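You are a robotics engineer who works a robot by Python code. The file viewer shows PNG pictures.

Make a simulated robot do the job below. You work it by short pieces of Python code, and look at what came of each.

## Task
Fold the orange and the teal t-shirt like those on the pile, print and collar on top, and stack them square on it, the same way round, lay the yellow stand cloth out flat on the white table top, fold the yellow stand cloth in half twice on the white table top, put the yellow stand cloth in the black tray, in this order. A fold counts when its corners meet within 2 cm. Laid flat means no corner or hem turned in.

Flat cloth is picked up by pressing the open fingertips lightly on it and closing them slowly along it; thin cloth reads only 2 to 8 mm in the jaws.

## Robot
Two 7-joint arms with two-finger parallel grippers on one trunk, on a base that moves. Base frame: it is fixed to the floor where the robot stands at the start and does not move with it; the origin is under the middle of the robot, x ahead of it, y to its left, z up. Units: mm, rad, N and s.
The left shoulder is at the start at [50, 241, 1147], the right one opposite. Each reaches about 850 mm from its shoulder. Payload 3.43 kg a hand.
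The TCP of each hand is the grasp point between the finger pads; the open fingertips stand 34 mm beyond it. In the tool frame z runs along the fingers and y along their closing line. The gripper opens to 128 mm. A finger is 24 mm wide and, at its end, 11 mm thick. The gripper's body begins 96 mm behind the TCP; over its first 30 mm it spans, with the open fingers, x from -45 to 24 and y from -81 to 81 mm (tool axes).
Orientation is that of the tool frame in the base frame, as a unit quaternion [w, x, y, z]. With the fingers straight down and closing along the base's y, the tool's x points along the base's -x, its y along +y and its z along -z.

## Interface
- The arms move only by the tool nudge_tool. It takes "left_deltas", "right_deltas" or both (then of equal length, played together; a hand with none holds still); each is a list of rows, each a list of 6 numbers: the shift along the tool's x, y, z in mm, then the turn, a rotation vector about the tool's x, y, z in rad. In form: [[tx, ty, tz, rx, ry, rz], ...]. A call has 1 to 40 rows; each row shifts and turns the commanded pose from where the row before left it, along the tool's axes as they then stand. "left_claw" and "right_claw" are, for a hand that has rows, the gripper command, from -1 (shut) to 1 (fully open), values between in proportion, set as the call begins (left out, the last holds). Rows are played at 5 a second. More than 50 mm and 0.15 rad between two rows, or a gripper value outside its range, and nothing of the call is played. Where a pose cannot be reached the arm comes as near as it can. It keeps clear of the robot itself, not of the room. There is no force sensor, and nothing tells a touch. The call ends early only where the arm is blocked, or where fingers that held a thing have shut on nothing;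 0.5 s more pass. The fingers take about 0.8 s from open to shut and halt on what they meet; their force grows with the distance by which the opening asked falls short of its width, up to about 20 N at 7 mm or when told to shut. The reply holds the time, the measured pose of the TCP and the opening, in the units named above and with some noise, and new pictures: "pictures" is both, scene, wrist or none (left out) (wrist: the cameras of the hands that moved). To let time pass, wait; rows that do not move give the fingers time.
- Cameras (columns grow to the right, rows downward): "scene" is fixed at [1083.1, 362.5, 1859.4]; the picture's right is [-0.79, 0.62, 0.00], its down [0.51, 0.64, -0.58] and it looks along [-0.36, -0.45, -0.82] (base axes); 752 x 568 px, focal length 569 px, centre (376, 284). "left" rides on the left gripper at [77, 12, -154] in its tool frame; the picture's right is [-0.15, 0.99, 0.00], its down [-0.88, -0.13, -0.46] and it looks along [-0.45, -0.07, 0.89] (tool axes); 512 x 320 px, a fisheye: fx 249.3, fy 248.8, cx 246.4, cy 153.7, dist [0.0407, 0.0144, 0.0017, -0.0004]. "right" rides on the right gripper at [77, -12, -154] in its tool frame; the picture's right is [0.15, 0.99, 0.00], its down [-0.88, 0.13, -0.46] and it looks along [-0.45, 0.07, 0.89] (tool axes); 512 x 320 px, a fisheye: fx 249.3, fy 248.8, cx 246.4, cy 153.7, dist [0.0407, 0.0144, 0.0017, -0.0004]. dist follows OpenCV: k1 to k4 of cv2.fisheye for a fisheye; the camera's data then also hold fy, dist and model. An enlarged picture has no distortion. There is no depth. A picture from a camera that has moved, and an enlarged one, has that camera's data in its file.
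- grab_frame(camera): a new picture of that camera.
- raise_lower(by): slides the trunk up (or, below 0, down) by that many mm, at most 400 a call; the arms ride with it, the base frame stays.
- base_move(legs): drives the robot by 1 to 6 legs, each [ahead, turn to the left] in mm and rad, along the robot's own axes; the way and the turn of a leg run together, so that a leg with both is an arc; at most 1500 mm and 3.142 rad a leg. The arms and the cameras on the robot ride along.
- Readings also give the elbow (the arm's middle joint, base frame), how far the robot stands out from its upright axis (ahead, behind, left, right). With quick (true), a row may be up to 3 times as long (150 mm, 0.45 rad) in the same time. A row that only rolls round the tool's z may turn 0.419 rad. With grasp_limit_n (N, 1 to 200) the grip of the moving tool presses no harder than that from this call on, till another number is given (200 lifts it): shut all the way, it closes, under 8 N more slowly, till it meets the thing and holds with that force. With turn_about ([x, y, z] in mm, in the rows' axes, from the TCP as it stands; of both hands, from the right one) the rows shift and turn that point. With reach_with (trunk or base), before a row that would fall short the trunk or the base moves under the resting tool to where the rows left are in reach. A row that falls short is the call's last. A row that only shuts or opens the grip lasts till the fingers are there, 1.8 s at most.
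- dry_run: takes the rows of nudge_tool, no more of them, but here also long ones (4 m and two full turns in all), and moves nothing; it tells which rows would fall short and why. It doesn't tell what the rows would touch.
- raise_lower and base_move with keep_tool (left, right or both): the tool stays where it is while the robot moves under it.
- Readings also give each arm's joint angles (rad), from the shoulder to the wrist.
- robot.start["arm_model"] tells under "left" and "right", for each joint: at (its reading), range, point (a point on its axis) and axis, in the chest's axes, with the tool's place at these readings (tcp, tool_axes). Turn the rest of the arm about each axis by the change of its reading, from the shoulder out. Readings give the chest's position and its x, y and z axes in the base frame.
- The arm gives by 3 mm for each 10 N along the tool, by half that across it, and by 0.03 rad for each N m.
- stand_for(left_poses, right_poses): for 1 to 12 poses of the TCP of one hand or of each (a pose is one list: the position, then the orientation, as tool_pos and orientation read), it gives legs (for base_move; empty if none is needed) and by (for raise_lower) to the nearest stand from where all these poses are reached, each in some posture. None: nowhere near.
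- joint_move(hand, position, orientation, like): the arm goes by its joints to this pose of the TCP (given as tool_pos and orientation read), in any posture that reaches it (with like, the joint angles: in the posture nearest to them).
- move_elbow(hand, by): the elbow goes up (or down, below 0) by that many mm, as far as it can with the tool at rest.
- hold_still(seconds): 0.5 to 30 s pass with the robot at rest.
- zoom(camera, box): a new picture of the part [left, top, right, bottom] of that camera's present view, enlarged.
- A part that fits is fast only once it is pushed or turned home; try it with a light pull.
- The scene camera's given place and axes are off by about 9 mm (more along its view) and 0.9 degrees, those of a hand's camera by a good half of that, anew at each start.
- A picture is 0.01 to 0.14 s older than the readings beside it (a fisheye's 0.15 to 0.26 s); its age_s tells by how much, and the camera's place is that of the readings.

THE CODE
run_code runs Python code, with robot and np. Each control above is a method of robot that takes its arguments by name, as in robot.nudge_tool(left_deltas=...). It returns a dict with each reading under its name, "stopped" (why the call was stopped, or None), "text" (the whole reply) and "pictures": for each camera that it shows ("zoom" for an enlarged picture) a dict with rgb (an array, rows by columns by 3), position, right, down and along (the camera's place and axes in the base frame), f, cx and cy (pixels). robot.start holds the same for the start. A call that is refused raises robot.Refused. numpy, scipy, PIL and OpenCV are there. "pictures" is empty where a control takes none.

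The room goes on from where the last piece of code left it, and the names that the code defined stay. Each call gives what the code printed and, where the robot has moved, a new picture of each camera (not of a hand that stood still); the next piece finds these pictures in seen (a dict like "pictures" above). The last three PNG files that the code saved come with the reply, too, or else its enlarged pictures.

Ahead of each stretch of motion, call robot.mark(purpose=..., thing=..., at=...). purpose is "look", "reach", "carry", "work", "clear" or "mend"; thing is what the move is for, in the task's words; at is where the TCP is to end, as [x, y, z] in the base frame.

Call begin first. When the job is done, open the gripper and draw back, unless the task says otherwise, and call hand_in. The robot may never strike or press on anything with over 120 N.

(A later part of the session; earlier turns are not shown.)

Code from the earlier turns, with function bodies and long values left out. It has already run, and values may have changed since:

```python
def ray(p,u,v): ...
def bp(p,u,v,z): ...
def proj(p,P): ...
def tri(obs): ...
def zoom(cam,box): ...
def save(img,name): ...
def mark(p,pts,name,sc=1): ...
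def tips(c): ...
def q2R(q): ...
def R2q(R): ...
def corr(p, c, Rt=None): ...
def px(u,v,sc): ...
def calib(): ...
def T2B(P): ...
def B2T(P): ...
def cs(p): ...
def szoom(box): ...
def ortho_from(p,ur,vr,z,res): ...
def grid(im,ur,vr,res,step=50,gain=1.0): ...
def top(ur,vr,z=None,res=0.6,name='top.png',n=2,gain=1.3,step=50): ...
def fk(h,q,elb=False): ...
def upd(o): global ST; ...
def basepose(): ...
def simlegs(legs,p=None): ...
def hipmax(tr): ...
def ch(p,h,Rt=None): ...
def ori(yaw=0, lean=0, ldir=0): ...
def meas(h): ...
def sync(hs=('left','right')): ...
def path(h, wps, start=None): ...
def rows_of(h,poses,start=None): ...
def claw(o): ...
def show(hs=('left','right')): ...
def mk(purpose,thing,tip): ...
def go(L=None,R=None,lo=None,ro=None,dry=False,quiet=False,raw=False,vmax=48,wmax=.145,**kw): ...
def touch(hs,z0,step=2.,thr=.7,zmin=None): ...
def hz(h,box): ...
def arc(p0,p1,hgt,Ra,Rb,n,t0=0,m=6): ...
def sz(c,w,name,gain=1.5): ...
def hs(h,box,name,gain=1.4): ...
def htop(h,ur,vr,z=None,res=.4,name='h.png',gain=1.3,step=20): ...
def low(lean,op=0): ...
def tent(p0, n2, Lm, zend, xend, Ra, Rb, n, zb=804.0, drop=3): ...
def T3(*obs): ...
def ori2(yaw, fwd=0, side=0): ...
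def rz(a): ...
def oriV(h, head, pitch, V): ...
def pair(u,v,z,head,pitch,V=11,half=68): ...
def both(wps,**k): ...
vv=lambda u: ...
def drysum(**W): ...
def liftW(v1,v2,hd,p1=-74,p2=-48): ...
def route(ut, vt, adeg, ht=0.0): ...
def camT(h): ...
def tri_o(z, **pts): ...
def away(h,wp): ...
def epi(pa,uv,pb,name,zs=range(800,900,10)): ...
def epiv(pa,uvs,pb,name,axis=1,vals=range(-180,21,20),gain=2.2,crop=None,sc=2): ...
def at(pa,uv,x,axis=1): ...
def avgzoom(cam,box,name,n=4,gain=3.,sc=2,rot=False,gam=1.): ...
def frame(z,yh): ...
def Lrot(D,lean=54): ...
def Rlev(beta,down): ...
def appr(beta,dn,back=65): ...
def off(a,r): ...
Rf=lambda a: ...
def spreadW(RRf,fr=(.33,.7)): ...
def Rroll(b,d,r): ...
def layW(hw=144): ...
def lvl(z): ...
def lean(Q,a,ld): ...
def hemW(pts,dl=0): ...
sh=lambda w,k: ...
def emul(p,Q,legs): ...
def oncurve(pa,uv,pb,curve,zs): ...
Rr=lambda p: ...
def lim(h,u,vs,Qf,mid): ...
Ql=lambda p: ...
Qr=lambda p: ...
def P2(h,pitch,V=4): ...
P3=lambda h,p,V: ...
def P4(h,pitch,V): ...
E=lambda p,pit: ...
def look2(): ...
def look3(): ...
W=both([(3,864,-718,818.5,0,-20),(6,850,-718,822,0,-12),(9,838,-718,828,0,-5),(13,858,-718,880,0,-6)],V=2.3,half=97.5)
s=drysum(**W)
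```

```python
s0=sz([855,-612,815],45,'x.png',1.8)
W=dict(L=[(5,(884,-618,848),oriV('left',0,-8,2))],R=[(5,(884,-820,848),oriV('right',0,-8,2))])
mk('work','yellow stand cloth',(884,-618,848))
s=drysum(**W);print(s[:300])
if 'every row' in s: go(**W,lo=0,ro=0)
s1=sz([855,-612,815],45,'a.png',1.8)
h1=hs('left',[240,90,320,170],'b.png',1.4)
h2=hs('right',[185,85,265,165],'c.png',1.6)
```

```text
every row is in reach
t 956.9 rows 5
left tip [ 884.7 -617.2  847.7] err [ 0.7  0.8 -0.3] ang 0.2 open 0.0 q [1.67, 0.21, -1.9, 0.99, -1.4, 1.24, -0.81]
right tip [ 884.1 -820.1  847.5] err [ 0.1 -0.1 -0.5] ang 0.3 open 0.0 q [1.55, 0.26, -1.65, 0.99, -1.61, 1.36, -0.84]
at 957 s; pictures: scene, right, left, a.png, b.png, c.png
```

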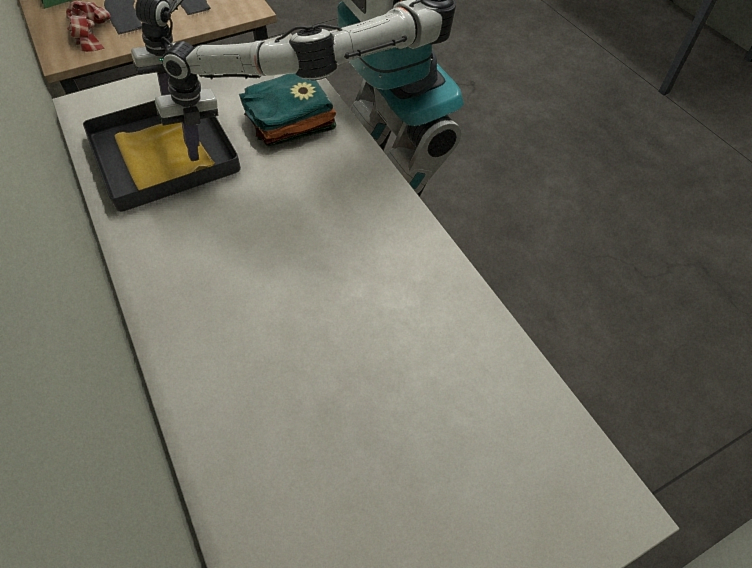

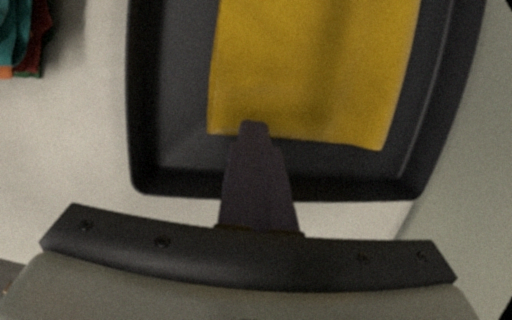

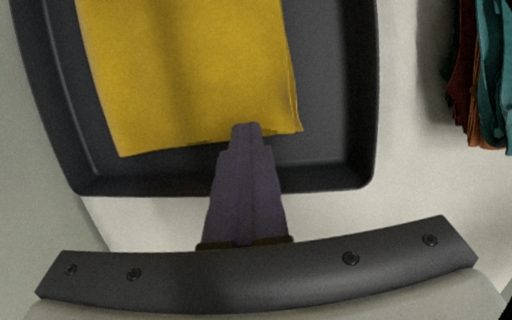

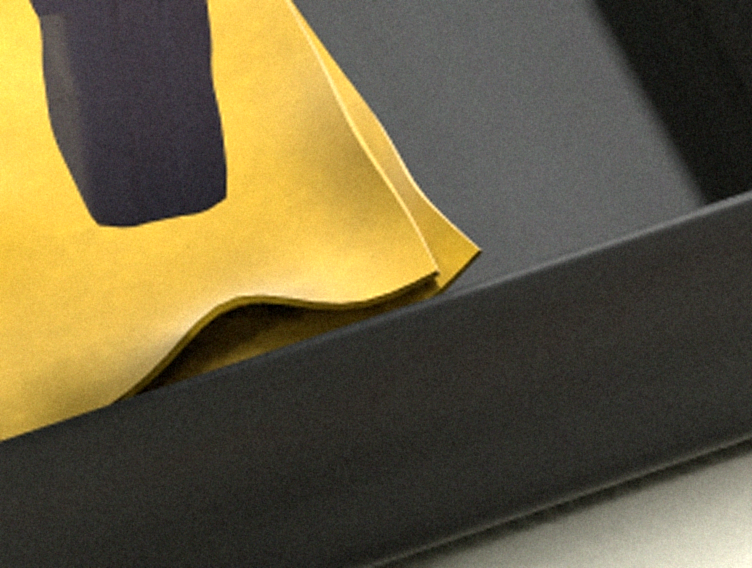

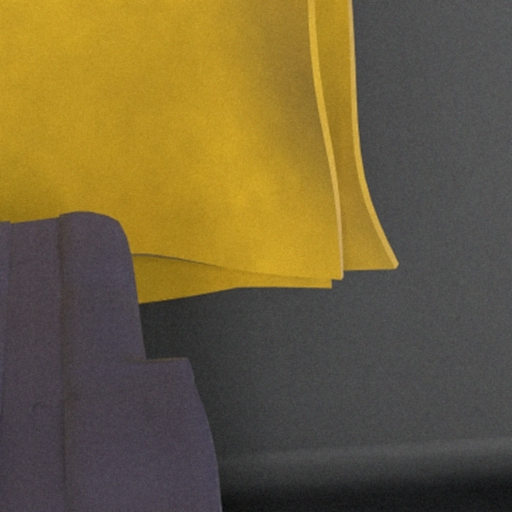

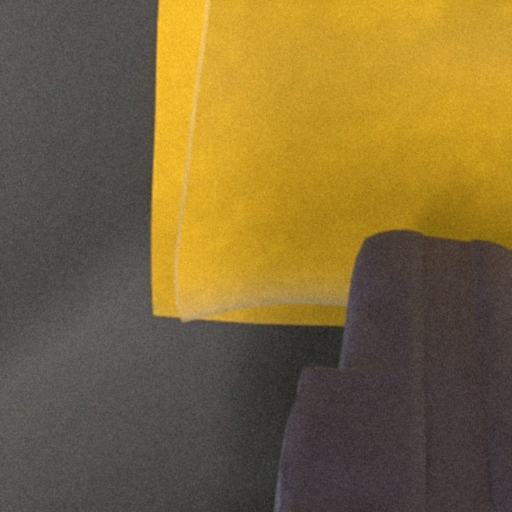

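```python
print('T',T3((s1,438,273),(h1,342,278)));print('S',T3((s1,480,251),(h1,397,266)));print('Q',at(h1,(331,287),808,2))
print('right bottom',at(h2,(153,315),807,2))
s2=sz([850,-830,815],45,'a.png',1.8)
for z in (810,815,820,825): 
    p=at(h2,(183,321),z,2);print(p,proj(s2,T2B(p)),proj(s0,T2B(p)))
```

```text
T (array([ 846.7, -607.5,  817.8]), [np.float64(0.4), np.float64(0.4)])
S (array([ 839.1, -608.8,  818.3]), [np.float64(0.3), np.float64(0.3)])
Q [ 848.7 -602.3  808. ]
right bottom [ 848.7 -838.4  807. ]
[ 853.3 -837.8  810. ] [344.2 292.7] [ -23.8 -507.3]
[ 853.1 -835.9  815. ] [341.2 275.5] [ -26.8 -524.5]
[ 853.  -833.9  820. ] [338.1 258.1] [ -29.9 -541.9]
[ 852.8 -831.9  825. ] [335.  240.5] [ -33.  -559.5]
at 957 s; pictures: a.png
```

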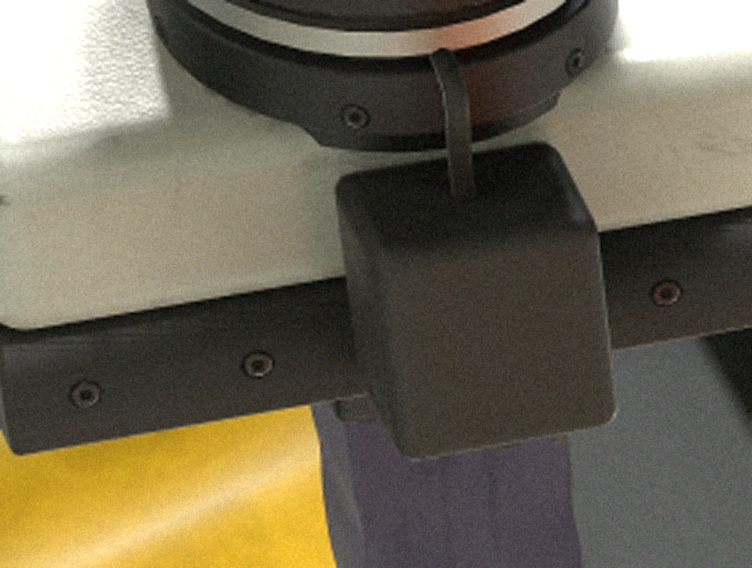

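```python
W=dict(L=[(3,(872,-617,819),oriV('left',0,-5,1.5)),(6,(854,-615,815),None),(8,(851,-615,810.6),oriV('left',0,-3,1.5)),(10,None,None),(15,(878,-617,850),oriV('left',0,-8,2))],
       R=[(3,(874,-823,822),oriV('right',0,-5,1.5)),(6,(861,-826,817),None),(8,(859,-826,810.8),oriV('right',0,-3,1.5)),(10,None,None),(15,(884,-820,850),oriV('right',0,-8,2))])
mk('work','yellow stand cloth',(851,-615,810.6))
s=drysum(**W);print(s[:300])
if 'every row' in s: go(**W)
s1=sz([855,-612,815],45,'a.png',1.8)
h1=hs('left',[240,90,320,170],'b.png',1.4)
h2=hs('right',[185,85,265,165],'c.png',1.6)
```

```text
every row is in reach
t 960.4 rows 15
left tip [ 878.2 -617.   849.7] err [ 0.2 -0.  -0.3] ang 0.3 open 0.0 q [1.67, 0.23, -1.89, 1.03, -1.4, 1.25, -0.79]
right tip [ 884.2 -820.7  849.4] err [ 0.2 -0.7 -0.6] ang 0.1 open 0.0 q [1.55, 0.27, -1.64, 1.0, -1.61, 1.37, -0.84]
at 960 s; pictures: scene, left, a.png, b.png, c.png
```

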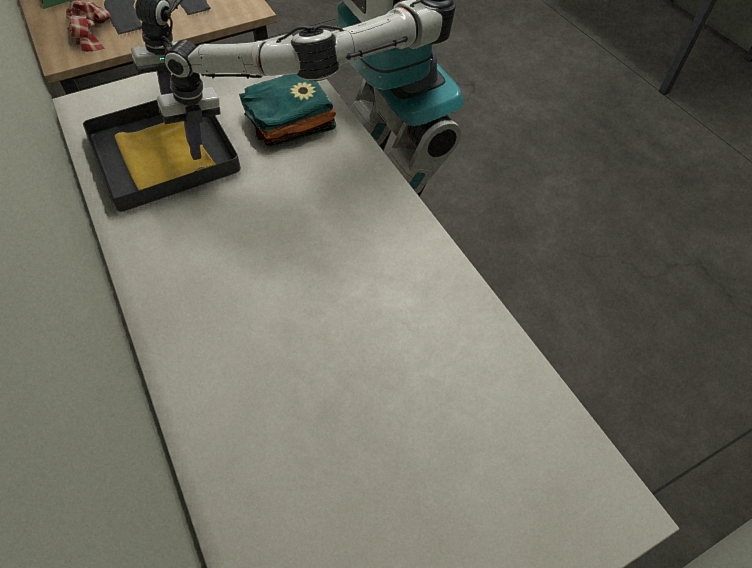

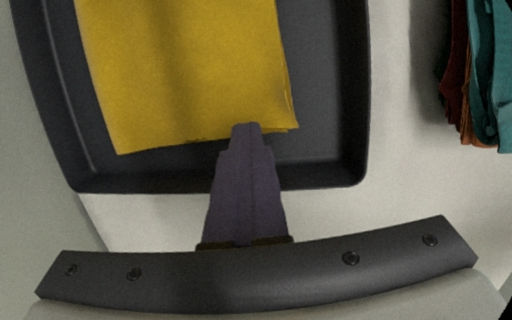

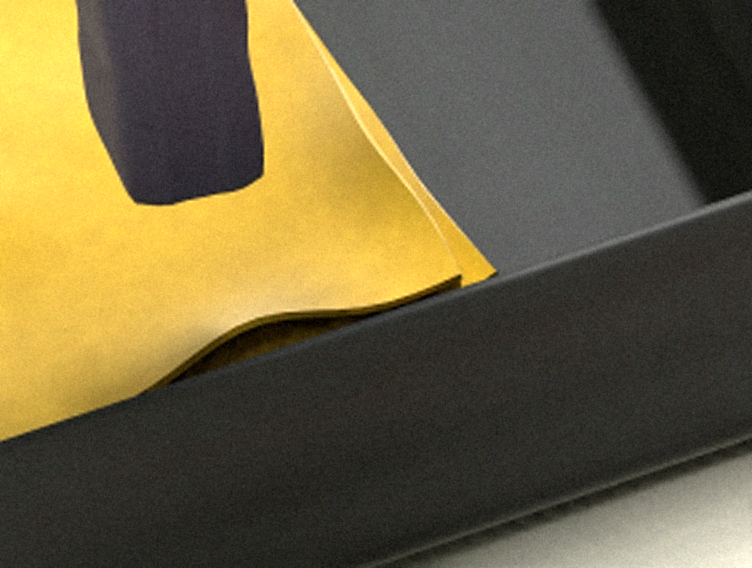

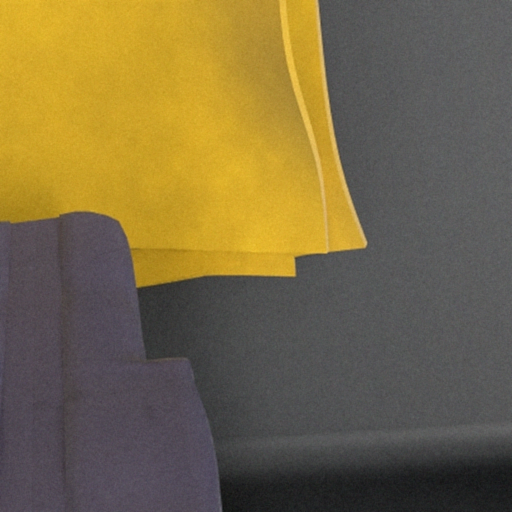

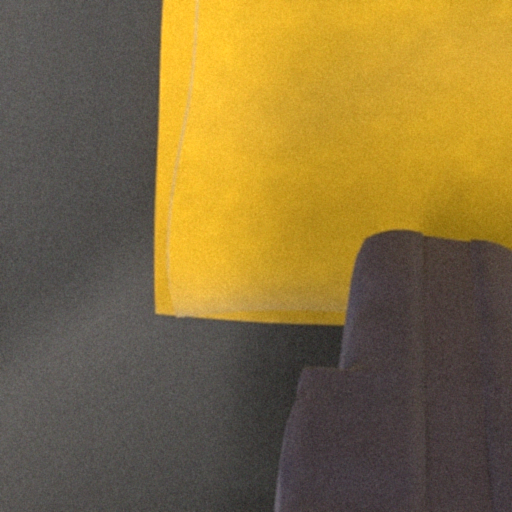

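```python
print('T',T3((s1,461,274),(h1,327,252)));print('S',T3((s1,496,271),(h1,366,246)));print('Q',at(h1,(295,276),808,2))
h2old=h2
W=dict(L=[(4,(860,-605,950),oriV('left',0,-14,3)),(8,(770,-560,1040),oriV('left',0,-16,3)),(13,(640,-500,1070),oriV('left',0,-12,3))],
       R=[(4,(862,-826,950),oriV('right',0,-14,3)),(8,(770,-860,1040),oriV('right',0,-16,3)),(13,(640,-900,1070),oriV('right',0,-12,3))])
mk('clear','yellow stand cloth',(640,-500,1070))
s=drysum(**W);print(s[:300])
if 'every row' in s: go(**W,lo=70,ro=70)
s2=sz([855,-830,815],45,'a.png',1.8)
sz([790,-700,840],300,'b.png',1.5)
top((460,1130),(-900,-540),z=812,res=.7,name='c.png',gain=1.5,step=50)
```

```text
T (array([ 842.5, -609.5,  814.3]), [np.float64(0.2), np.float64(0.2)])
S (array([ 836.9, -609.4,  812.7]), [np.float64(0.3), np.float64(0.3)])
Q [ 847.2 -603.7  808. ]
every row is in reach
t 963.4 rows 13
left tip [ 639.7 -499.6 1070.1] err [-0.3  0.4  0.1] ang 0.7 open 69.7 q [2.33, 0.98, -1.75, 2.14, -1.16, 1.59, -0.42]
right tip [ 639.5 -900.9 1069.5] err [-0.5 -0.9 -0.5] ang 0.4 open 69.7 q [2.02, 0.92, -1.4, 2.12, -1.25, 1.74, -0.33]
at 963 s; pictures: scene, right, left, a.png, b.png, c.png
```

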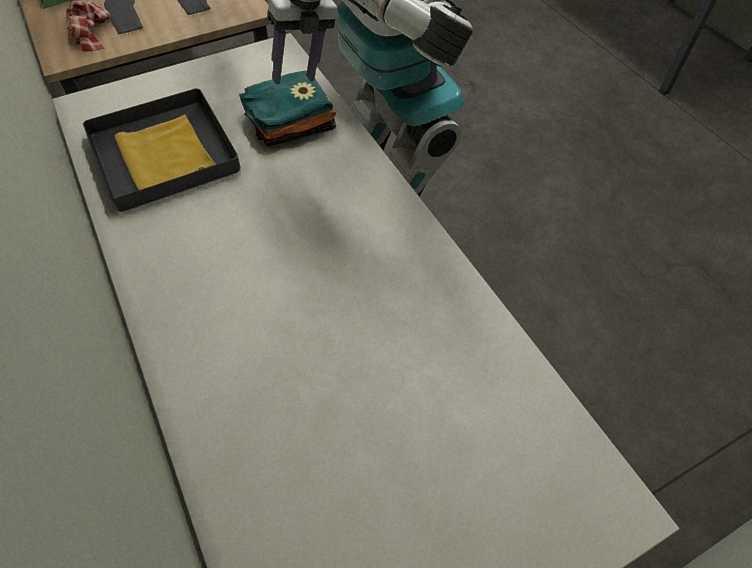

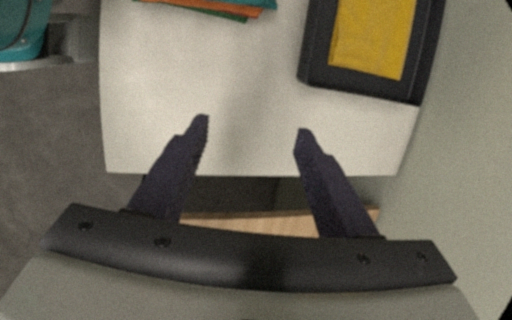

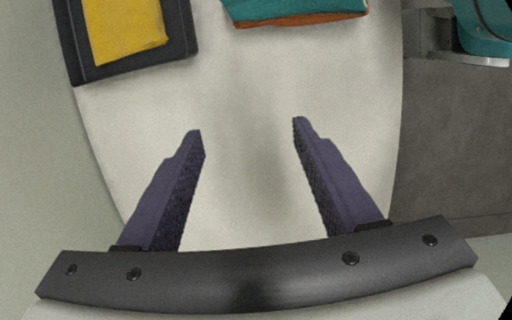

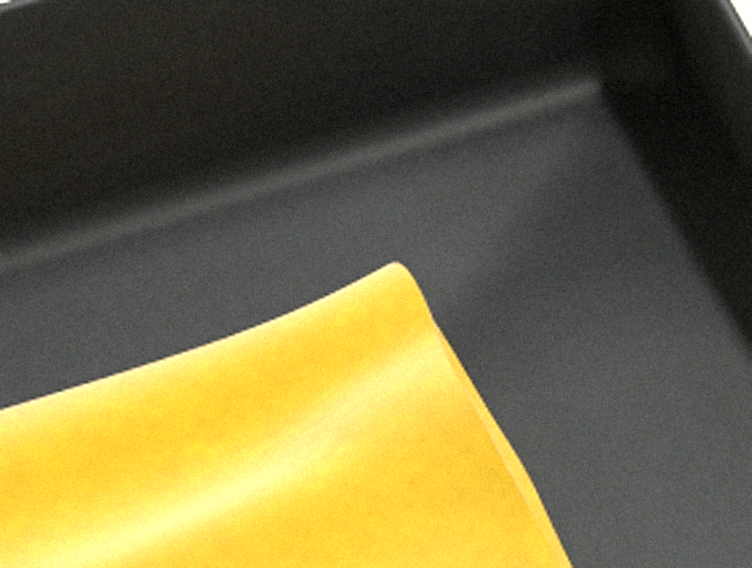

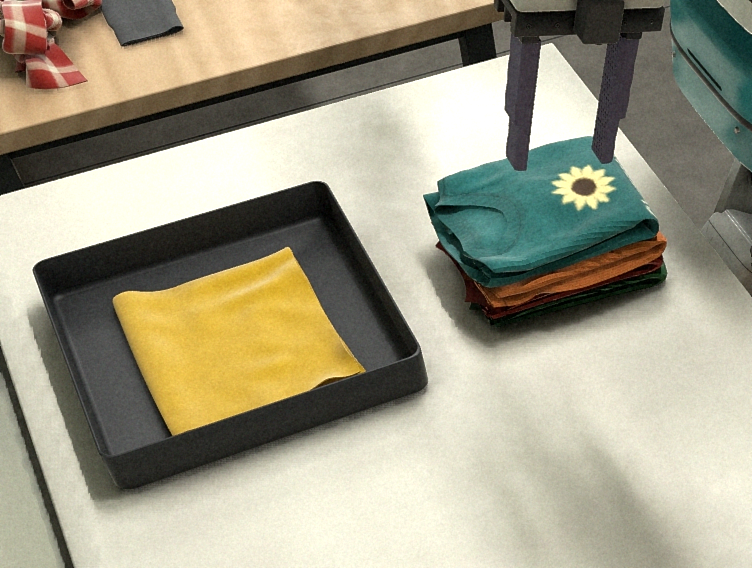

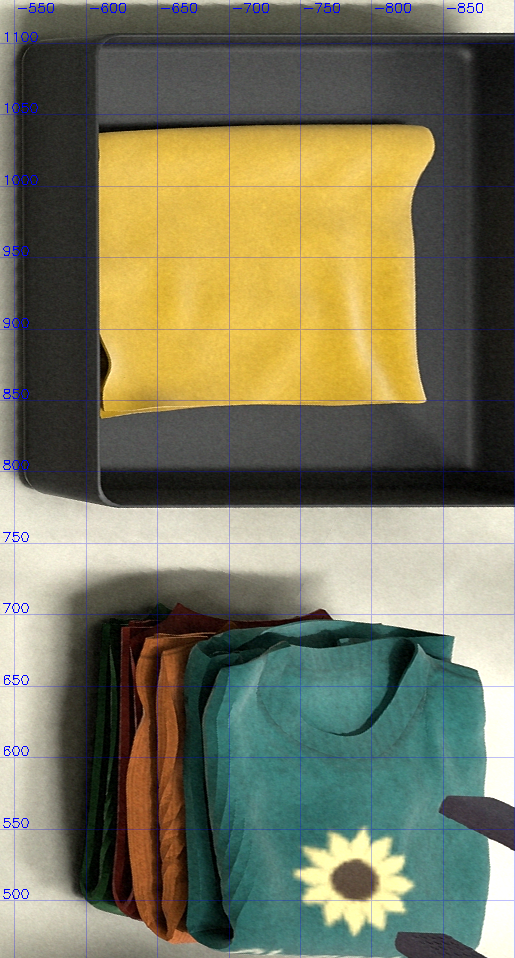

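```python
print('right top',T3((s2,397,263),(h2old,180,310)),'bottom',at(h2old,(156,314),807,2))
o=upd(robot.hold_still(seconds=2));show()
sz([855,-612,815],45,'a.png',1.8)
sz([605,-690,870],130,'b.png',1.6)
hs('right',[315,10,425,95],'c.png',1.6)
```

```text
right top (array([ 851.1, -835.4,  813.7]), [np.float64(1.8), np.float64(1.8)]) bottom [ 849.5 -839.4  807. ]
left tip [ 639.9 -499.5 1069.7] err [-0.1  0.5 -0.3] ang 0.5 open 69.7 q [2.33, 0.98, -1.75, 2.14, -1.16, 1.59, -0.42]
right tip [ 639.8 -900.6 1069.2] err [-0.2 -0.6 -0.8] ang 0.3 open 69.7 q [2.02, 0.92, -1.4, 2.12, -1.25, 1.74, -0.33]
at 965 s; pictures: scene, a.png, b.png, c.png
```

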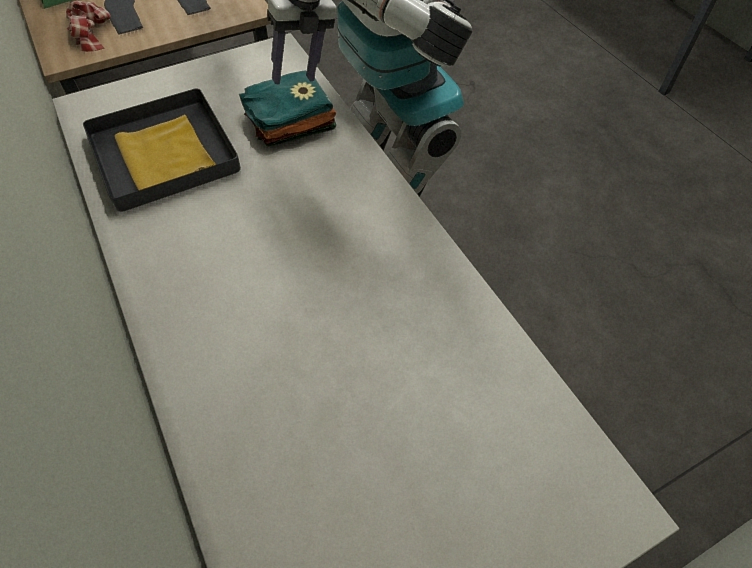

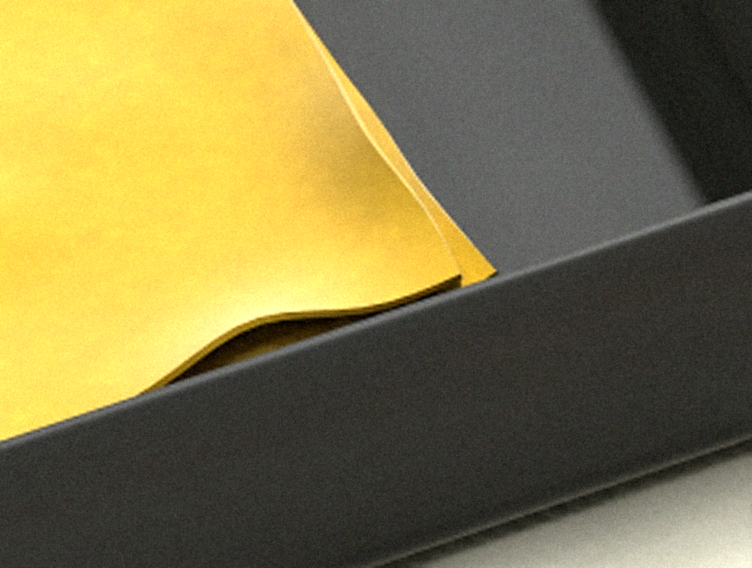

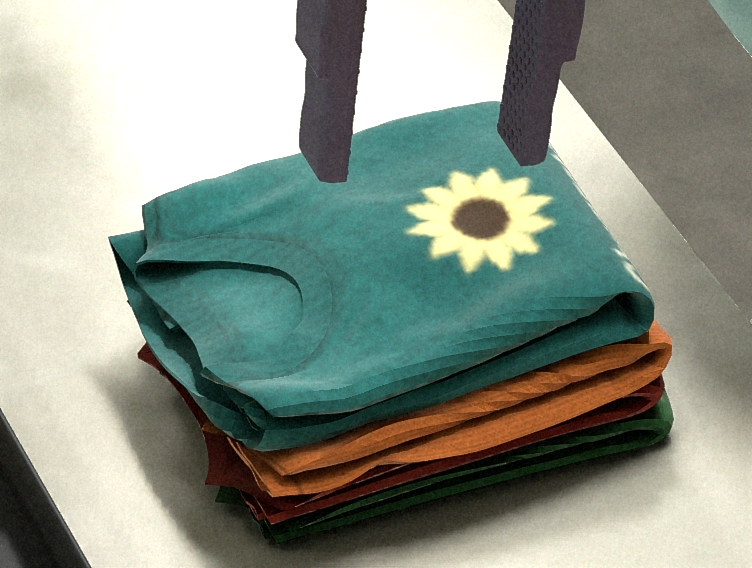

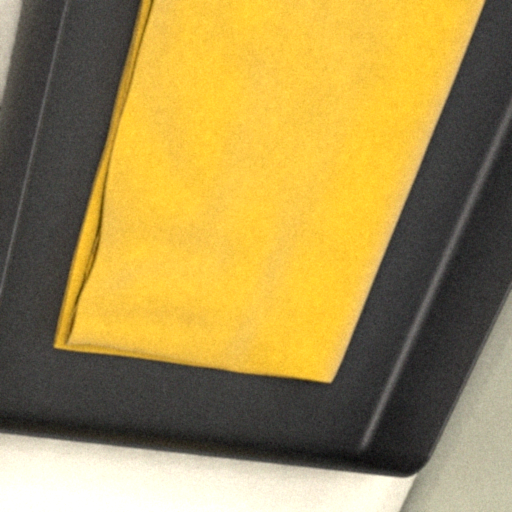

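Request:
hand_in()

```text
Handed in.
```

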